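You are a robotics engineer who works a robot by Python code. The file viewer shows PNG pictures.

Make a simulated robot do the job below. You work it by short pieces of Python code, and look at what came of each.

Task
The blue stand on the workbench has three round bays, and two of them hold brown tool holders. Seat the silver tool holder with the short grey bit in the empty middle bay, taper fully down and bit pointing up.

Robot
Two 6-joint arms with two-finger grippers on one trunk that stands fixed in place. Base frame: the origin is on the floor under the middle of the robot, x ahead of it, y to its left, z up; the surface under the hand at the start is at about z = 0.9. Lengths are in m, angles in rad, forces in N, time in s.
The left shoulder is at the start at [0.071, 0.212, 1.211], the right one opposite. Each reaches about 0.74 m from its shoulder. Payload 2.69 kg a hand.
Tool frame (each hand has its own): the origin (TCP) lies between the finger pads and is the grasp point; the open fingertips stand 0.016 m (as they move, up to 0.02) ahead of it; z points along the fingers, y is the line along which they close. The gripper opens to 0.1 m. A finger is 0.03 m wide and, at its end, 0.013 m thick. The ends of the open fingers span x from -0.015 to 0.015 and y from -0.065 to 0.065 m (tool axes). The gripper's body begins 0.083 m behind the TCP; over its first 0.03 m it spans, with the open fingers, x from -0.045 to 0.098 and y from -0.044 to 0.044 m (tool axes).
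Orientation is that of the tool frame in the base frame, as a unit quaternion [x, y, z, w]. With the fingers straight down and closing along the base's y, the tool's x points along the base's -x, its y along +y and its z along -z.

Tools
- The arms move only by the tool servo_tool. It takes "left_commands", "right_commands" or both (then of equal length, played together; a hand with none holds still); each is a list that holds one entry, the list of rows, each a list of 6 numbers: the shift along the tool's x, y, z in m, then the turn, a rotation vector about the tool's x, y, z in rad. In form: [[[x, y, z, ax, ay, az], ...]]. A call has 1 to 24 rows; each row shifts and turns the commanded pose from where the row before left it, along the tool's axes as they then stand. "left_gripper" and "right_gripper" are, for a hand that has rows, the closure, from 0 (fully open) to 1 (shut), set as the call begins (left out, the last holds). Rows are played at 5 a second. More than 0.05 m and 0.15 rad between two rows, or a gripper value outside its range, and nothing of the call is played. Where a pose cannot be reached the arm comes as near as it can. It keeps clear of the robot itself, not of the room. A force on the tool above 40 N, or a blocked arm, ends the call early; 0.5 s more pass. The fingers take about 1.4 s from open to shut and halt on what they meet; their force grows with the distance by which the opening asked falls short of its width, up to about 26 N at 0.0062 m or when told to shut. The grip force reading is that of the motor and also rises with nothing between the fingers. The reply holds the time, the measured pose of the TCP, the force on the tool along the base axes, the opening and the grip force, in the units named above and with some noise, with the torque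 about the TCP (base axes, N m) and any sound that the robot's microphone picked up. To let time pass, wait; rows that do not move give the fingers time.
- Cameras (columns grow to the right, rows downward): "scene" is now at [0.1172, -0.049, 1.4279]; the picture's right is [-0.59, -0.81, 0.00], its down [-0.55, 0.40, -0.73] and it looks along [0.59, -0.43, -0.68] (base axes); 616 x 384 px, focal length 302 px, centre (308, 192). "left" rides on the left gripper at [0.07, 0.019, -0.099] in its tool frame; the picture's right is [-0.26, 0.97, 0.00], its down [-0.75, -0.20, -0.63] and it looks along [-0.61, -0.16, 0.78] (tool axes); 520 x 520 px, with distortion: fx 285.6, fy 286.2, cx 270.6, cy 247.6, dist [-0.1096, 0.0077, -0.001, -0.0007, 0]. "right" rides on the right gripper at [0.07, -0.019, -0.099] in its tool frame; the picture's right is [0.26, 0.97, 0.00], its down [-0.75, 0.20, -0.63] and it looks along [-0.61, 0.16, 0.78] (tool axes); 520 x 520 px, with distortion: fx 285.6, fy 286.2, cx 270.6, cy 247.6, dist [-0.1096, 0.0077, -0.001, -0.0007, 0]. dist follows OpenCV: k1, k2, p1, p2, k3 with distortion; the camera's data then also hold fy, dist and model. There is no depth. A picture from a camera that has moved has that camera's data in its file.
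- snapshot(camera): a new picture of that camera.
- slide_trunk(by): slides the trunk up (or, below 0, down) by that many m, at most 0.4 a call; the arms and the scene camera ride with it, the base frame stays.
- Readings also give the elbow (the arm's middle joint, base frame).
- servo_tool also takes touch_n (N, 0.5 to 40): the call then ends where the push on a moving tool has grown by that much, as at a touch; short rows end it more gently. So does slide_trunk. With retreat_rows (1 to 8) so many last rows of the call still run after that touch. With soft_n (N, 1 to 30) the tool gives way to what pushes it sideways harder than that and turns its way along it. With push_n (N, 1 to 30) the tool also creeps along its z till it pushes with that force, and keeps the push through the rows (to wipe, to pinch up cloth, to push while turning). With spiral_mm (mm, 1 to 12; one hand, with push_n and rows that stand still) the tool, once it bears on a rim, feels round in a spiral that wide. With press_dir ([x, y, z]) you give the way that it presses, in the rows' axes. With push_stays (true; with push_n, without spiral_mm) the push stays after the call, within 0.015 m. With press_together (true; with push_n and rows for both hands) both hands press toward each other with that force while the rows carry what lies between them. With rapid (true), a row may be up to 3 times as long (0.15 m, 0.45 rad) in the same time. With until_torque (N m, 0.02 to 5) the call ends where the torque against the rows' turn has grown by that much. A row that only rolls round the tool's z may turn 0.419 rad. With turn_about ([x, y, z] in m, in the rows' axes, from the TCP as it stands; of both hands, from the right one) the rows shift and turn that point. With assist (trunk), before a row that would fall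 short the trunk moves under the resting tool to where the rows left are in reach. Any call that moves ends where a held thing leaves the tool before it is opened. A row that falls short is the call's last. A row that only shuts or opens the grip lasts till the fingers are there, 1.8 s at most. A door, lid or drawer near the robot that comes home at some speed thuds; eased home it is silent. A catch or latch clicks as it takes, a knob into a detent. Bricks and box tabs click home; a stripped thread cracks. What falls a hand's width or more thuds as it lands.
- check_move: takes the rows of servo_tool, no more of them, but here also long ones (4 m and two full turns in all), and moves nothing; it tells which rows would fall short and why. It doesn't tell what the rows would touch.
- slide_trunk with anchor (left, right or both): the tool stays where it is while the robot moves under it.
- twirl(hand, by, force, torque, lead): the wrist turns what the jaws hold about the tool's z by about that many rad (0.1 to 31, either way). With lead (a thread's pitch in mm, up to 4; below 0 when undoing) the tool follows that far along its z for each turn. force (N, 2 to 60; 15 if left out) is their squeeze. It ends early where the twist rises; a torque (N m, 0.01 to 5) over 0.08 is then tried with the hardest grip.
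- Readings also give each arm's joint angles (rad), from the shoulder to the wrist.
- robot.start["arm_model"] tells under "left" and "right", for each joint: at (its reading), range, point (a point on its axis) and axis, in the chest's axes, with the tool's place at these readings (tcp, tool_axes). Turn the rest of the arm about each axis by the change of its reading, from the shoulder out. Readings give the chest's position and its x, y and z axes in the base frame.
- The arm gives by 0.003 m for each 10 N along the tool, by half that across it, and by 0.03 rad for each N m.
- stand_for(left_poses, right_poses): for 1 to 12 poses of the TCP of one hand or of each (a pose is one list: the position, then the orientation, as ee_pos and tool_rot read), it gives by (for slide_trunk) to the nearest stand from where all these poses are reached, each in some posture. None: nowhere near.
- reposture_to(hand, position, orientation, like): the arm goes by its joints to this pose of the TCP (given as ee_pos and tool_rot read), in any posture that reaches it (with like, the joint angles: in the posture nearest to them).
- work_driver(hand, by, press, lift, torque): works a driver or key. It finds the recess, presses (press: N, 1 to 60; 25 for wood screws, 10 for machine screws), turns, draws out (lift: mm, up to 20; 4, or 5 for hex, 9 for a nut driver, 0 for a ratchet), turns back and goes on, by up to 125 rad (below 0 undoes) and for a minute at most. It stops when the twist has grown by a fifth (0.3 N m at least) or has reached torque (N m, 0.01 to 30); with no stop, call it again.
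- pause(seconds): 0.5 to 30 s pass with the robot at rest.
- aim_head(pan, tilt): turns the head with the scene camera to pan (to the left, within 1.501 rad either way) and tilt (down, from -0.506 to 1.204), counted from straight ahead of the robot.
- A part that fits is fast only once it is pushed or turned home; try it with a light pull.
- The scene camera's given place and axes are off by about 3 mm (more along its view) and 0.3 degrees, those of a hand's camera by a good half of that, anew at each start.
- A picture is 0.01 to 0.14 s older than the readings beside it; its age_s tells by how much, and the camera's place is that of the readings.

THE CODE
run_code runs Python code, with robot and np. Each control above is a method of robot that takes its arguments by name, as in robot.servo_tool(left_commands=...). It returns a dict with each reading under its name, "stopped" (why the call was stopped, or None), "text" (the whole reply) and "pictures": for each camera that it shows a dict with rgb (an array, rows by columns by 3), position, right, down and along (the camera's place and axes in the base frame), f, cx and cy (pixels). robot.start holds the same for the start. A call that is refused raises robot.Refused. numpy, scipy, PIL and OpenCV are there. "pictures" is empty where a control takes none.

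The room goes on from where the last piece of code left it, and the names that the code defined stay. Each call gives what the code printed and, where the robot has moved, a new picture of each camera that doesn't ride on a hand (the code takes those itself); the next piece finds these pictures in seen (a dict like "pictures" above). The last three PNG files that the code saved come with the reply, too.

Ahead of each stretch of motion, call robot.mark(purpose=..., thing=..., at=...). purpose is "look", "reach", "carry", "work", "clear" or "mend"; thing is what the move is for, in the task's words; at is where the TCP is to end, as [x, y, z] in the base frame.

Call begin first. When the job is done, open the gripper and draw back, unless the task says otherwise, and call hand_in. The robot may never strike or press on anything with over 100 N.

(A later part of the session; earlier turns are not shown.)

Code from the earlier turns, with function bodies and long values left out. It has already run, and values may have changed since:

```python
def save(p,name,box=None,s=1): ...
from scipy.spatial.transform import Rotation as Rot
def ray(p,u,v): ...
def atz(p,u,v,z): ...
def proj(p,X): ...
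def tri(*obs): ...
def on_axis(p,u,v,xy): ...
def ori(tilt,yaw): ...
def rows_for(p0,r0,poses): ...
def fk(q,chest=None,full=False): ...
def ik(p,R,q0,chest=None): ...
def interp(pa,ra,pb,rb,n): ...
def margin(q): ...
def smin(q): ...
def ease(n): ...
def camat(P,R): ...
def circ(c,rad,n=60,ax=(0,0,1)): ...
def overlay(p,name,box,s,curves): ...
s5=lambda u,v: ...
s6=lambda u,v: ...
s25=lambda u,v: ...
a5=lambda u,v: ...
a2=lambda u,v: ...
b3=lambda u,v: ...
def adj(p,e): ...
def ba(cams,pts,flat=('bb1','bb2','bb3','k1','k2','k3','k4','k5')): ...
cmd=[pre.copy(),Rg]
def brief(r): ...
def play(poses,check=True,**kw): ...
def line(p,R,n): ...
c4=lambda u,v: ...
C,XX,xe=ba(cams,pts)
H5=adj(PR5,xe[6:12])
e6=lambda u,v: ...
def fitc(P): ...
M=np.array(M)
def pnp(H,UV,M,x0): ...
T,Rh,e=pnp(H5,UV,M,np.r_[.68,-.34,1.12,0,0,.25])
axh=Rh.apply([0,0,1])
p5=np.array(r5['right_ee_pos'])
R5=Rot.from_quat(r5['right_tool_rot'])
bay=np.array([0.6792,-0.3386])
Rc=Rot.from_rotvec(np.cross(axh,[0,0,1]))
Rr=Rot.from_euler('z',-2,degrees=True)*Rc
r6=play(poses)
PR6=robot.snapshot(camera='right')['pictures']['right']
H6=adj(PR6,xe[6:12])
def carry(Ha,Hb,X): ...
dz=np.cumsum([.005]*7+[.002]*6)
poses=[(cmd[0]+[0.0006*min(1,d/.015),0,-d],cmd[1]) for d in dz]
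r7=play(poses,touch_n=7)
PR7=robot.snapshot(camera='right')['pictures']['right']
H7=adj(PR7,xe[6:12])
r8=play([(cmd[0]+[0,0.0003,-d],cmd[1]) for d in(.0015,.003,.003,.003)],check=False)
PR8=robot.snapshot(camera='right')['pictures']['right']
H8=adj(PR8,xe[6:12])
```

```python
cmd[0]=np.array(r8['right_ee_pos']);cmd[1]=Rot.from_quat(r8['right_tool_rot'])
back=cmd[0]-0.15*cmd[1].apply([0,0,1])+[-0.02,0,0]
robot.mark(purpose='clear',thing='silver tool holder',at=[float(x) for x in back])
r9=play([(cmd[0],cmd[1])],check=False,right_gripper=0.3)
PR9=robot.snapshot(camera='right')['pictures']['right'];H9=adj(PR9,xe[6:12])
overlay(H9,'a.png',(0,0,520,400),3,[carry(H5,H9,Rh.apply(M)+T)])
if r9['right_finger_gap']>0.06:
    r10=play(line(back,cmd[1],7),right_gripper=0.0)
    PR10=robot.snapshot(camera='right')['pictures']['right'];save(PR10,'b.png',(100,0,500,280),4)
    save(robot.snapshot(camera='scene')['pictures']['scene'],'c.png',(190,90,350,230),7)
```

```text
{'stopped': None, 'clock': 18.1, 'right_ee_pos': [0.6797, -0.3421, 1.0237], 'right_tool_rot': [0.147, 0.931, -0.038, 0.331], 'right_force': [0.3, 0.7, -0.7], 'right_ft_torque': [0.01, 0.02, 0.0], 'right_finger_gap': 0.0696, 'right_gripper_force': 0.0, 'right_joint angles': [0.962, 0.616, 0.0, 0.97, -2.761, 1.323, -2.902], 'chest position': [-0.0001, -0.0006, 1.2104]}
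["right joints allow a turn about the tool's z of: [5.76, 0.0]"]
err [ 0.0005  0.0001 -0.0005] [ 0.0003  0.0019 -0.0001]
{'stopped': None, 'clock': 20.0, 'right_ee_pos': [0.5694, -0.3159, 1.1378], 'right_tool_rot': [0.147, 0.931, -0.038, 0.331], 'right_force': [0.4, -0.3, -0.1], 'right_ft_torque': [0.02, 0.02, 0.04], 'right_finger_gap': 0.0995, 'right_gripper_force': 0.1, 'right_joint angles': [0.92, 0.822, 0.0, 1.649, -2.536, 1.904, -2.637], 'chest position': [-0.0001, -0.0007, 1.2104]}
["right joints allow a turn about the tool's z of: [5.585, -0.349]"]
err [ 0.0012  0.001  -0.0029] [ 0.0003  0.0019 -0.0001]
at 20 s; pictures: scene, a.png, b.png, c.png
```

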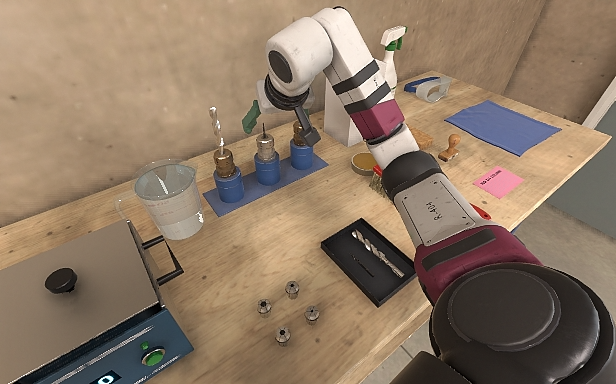

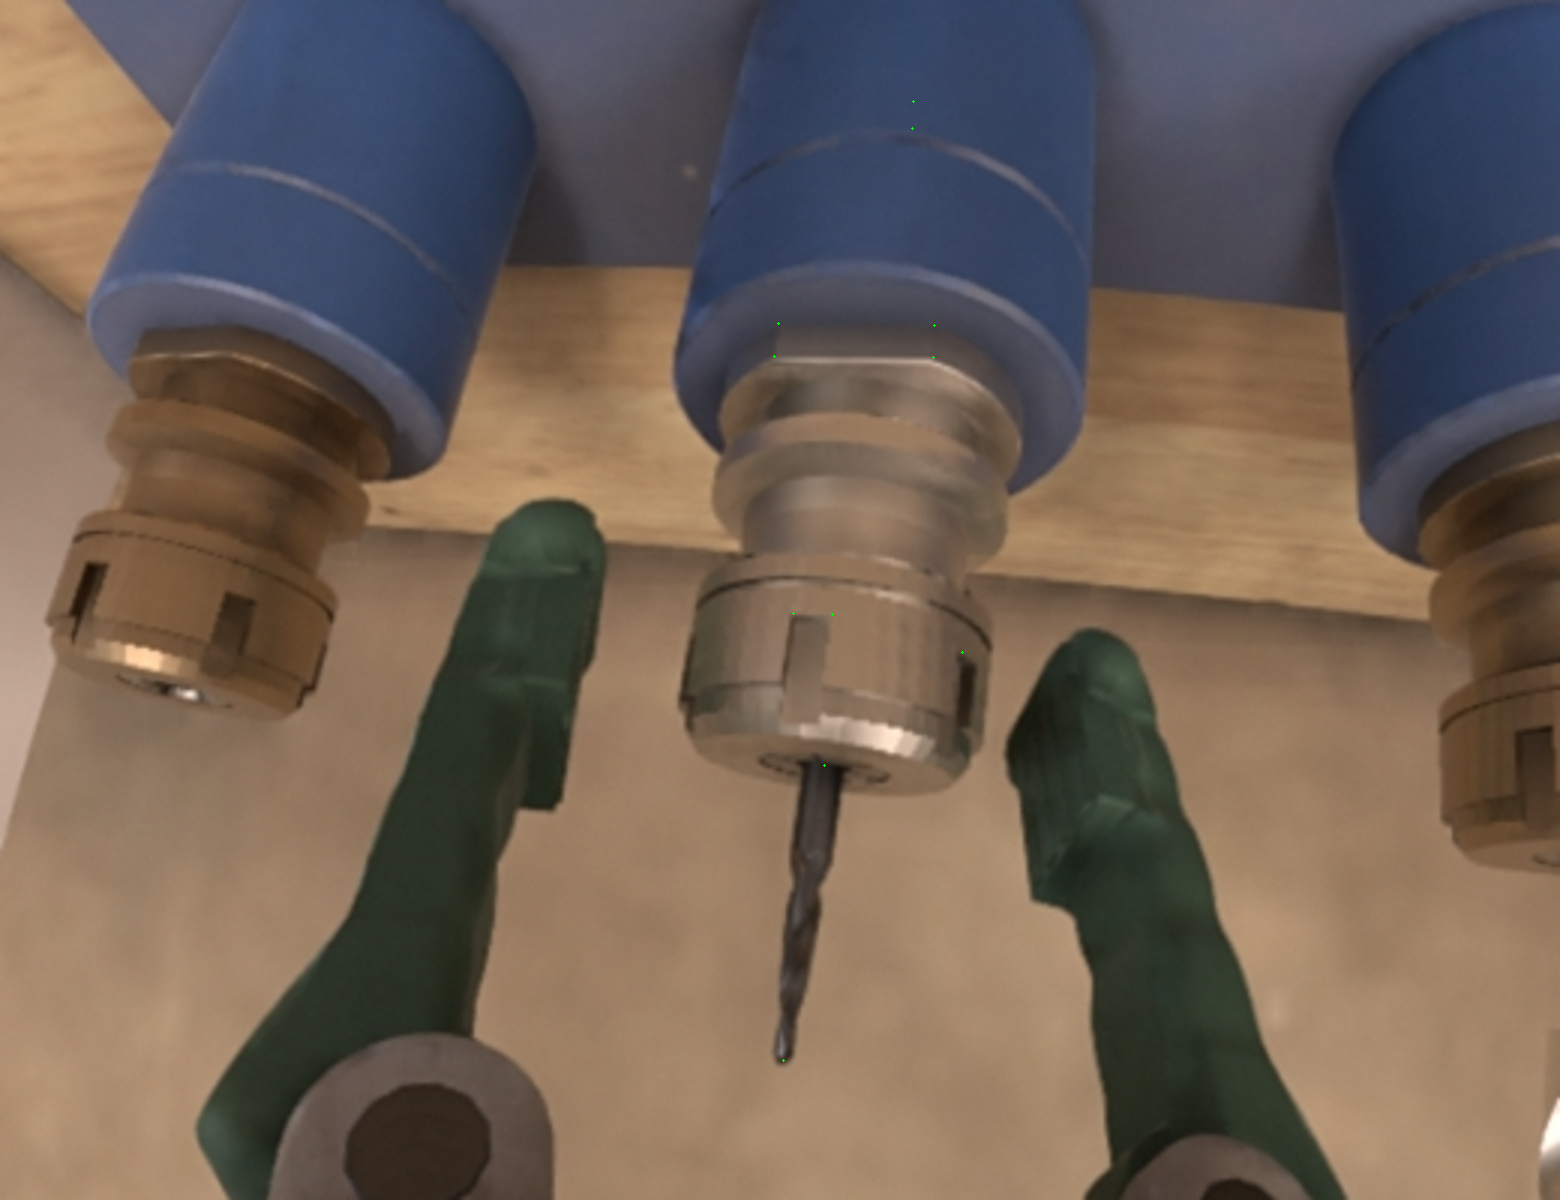

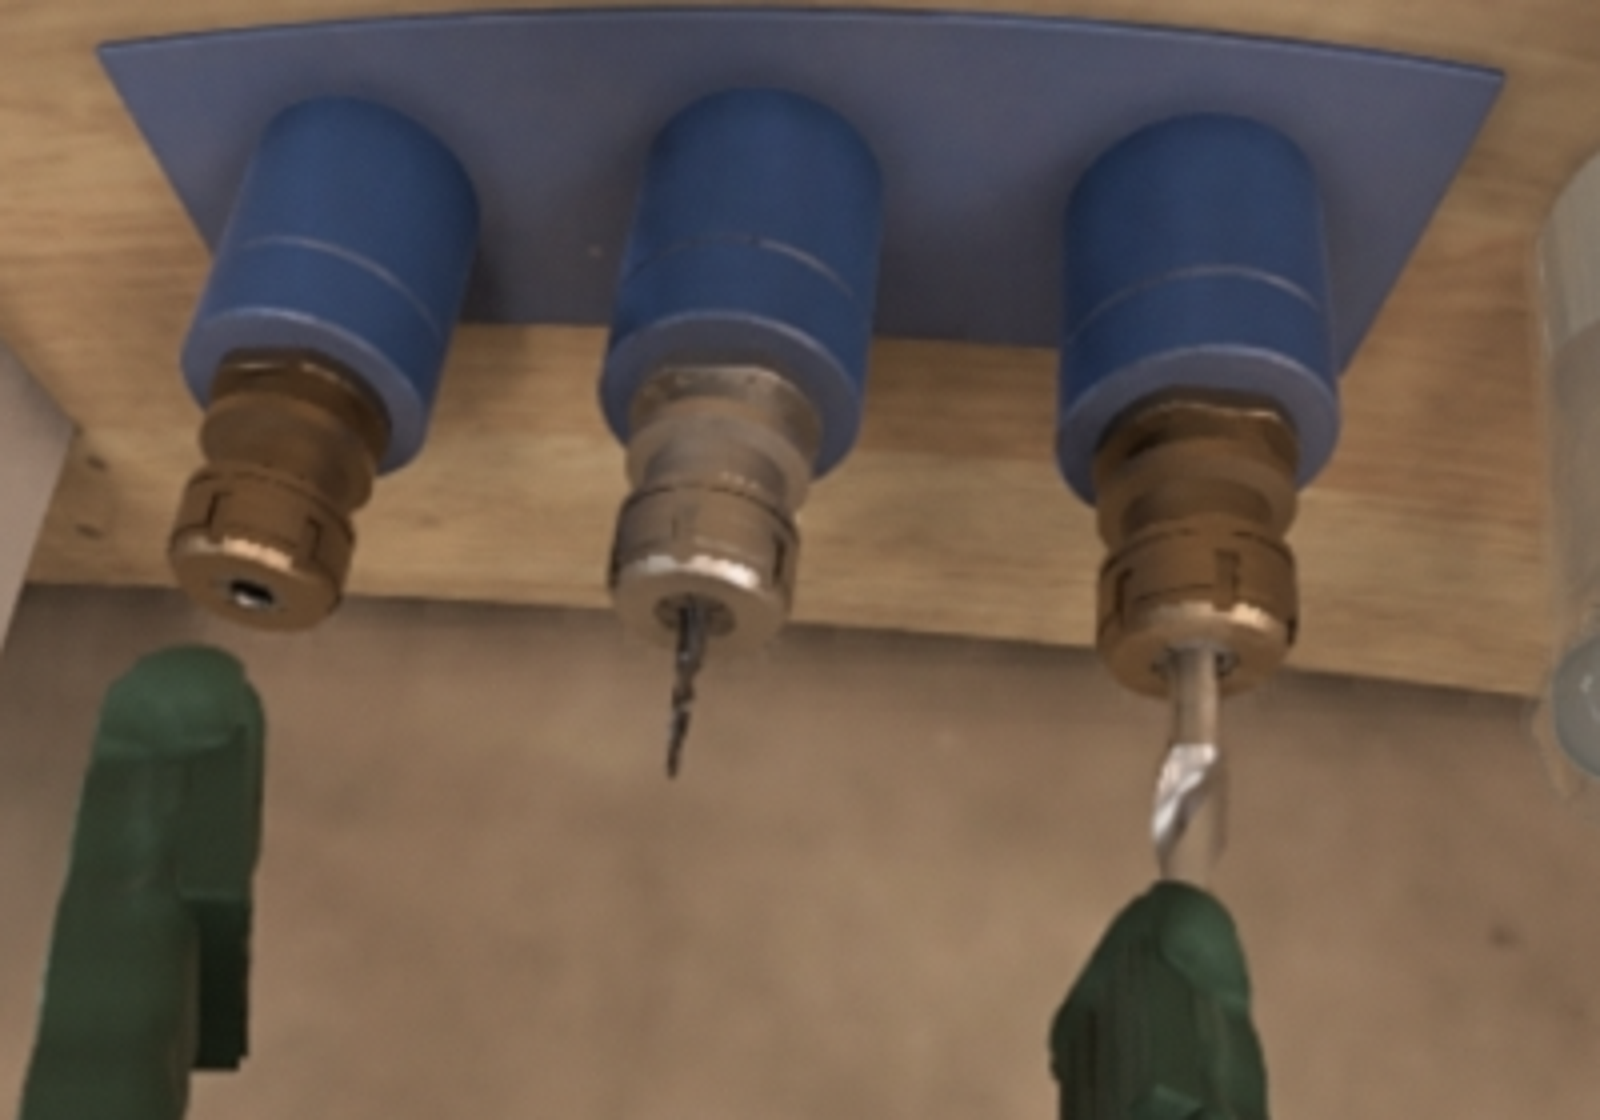

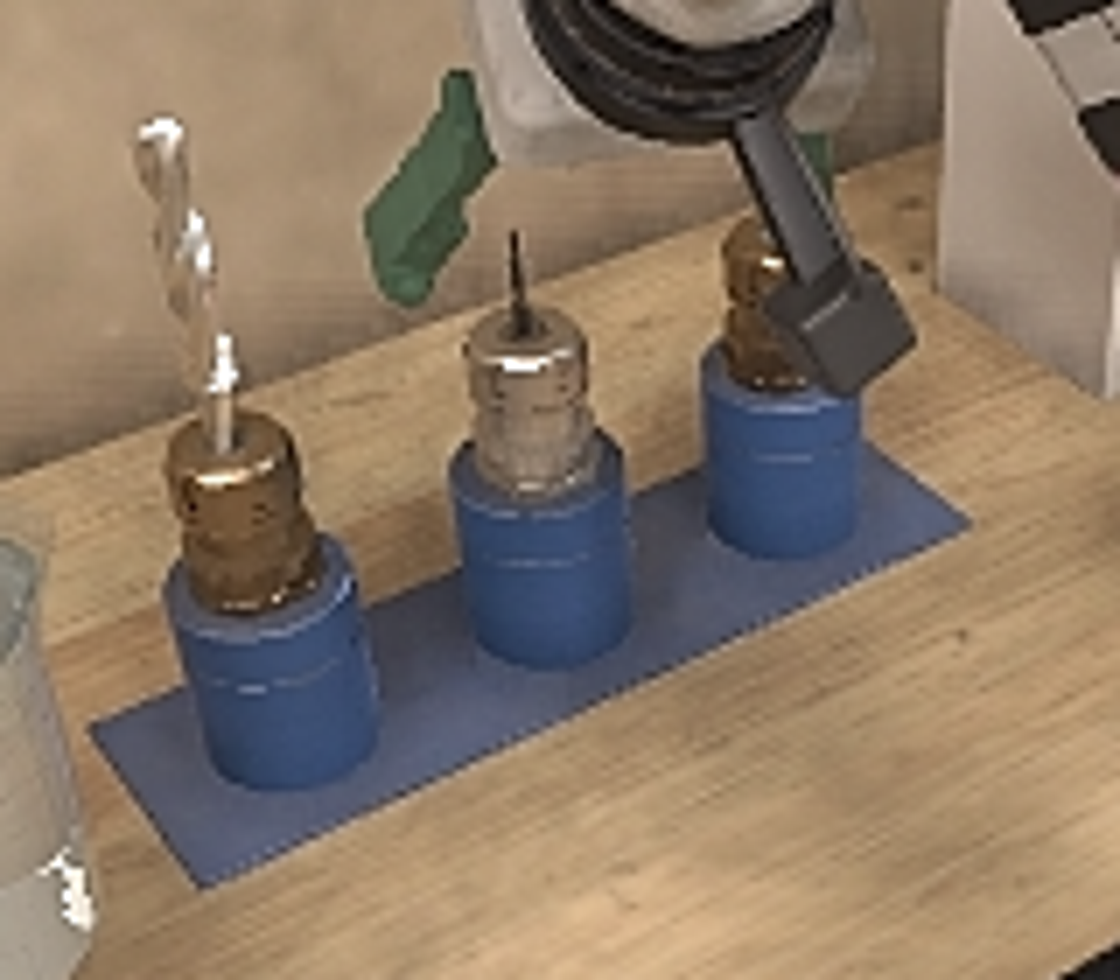

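```python
H10=adj(PR10,xe[6:12])
for n,(u,v) in dict(right=(252,596),silver=(696,615),left=(1195,662),tip=(672,778)).items():
    o,d=ray(H10,100+u/4,v/4);print(n,o+d*(0.68-o[0])/d[0])
```

```text
right [ 0.68   -0.4472  1.0347]
silver [ 0.68   -0.3381  1.0333]
left [ 0.68   -0.2274  1.0345]
tip [ 0.68   -0.338   1.0736]
at 20 s; pictures: none, as the robot has not moved
```

Request:
hand_in()

```text
Handed in.
```

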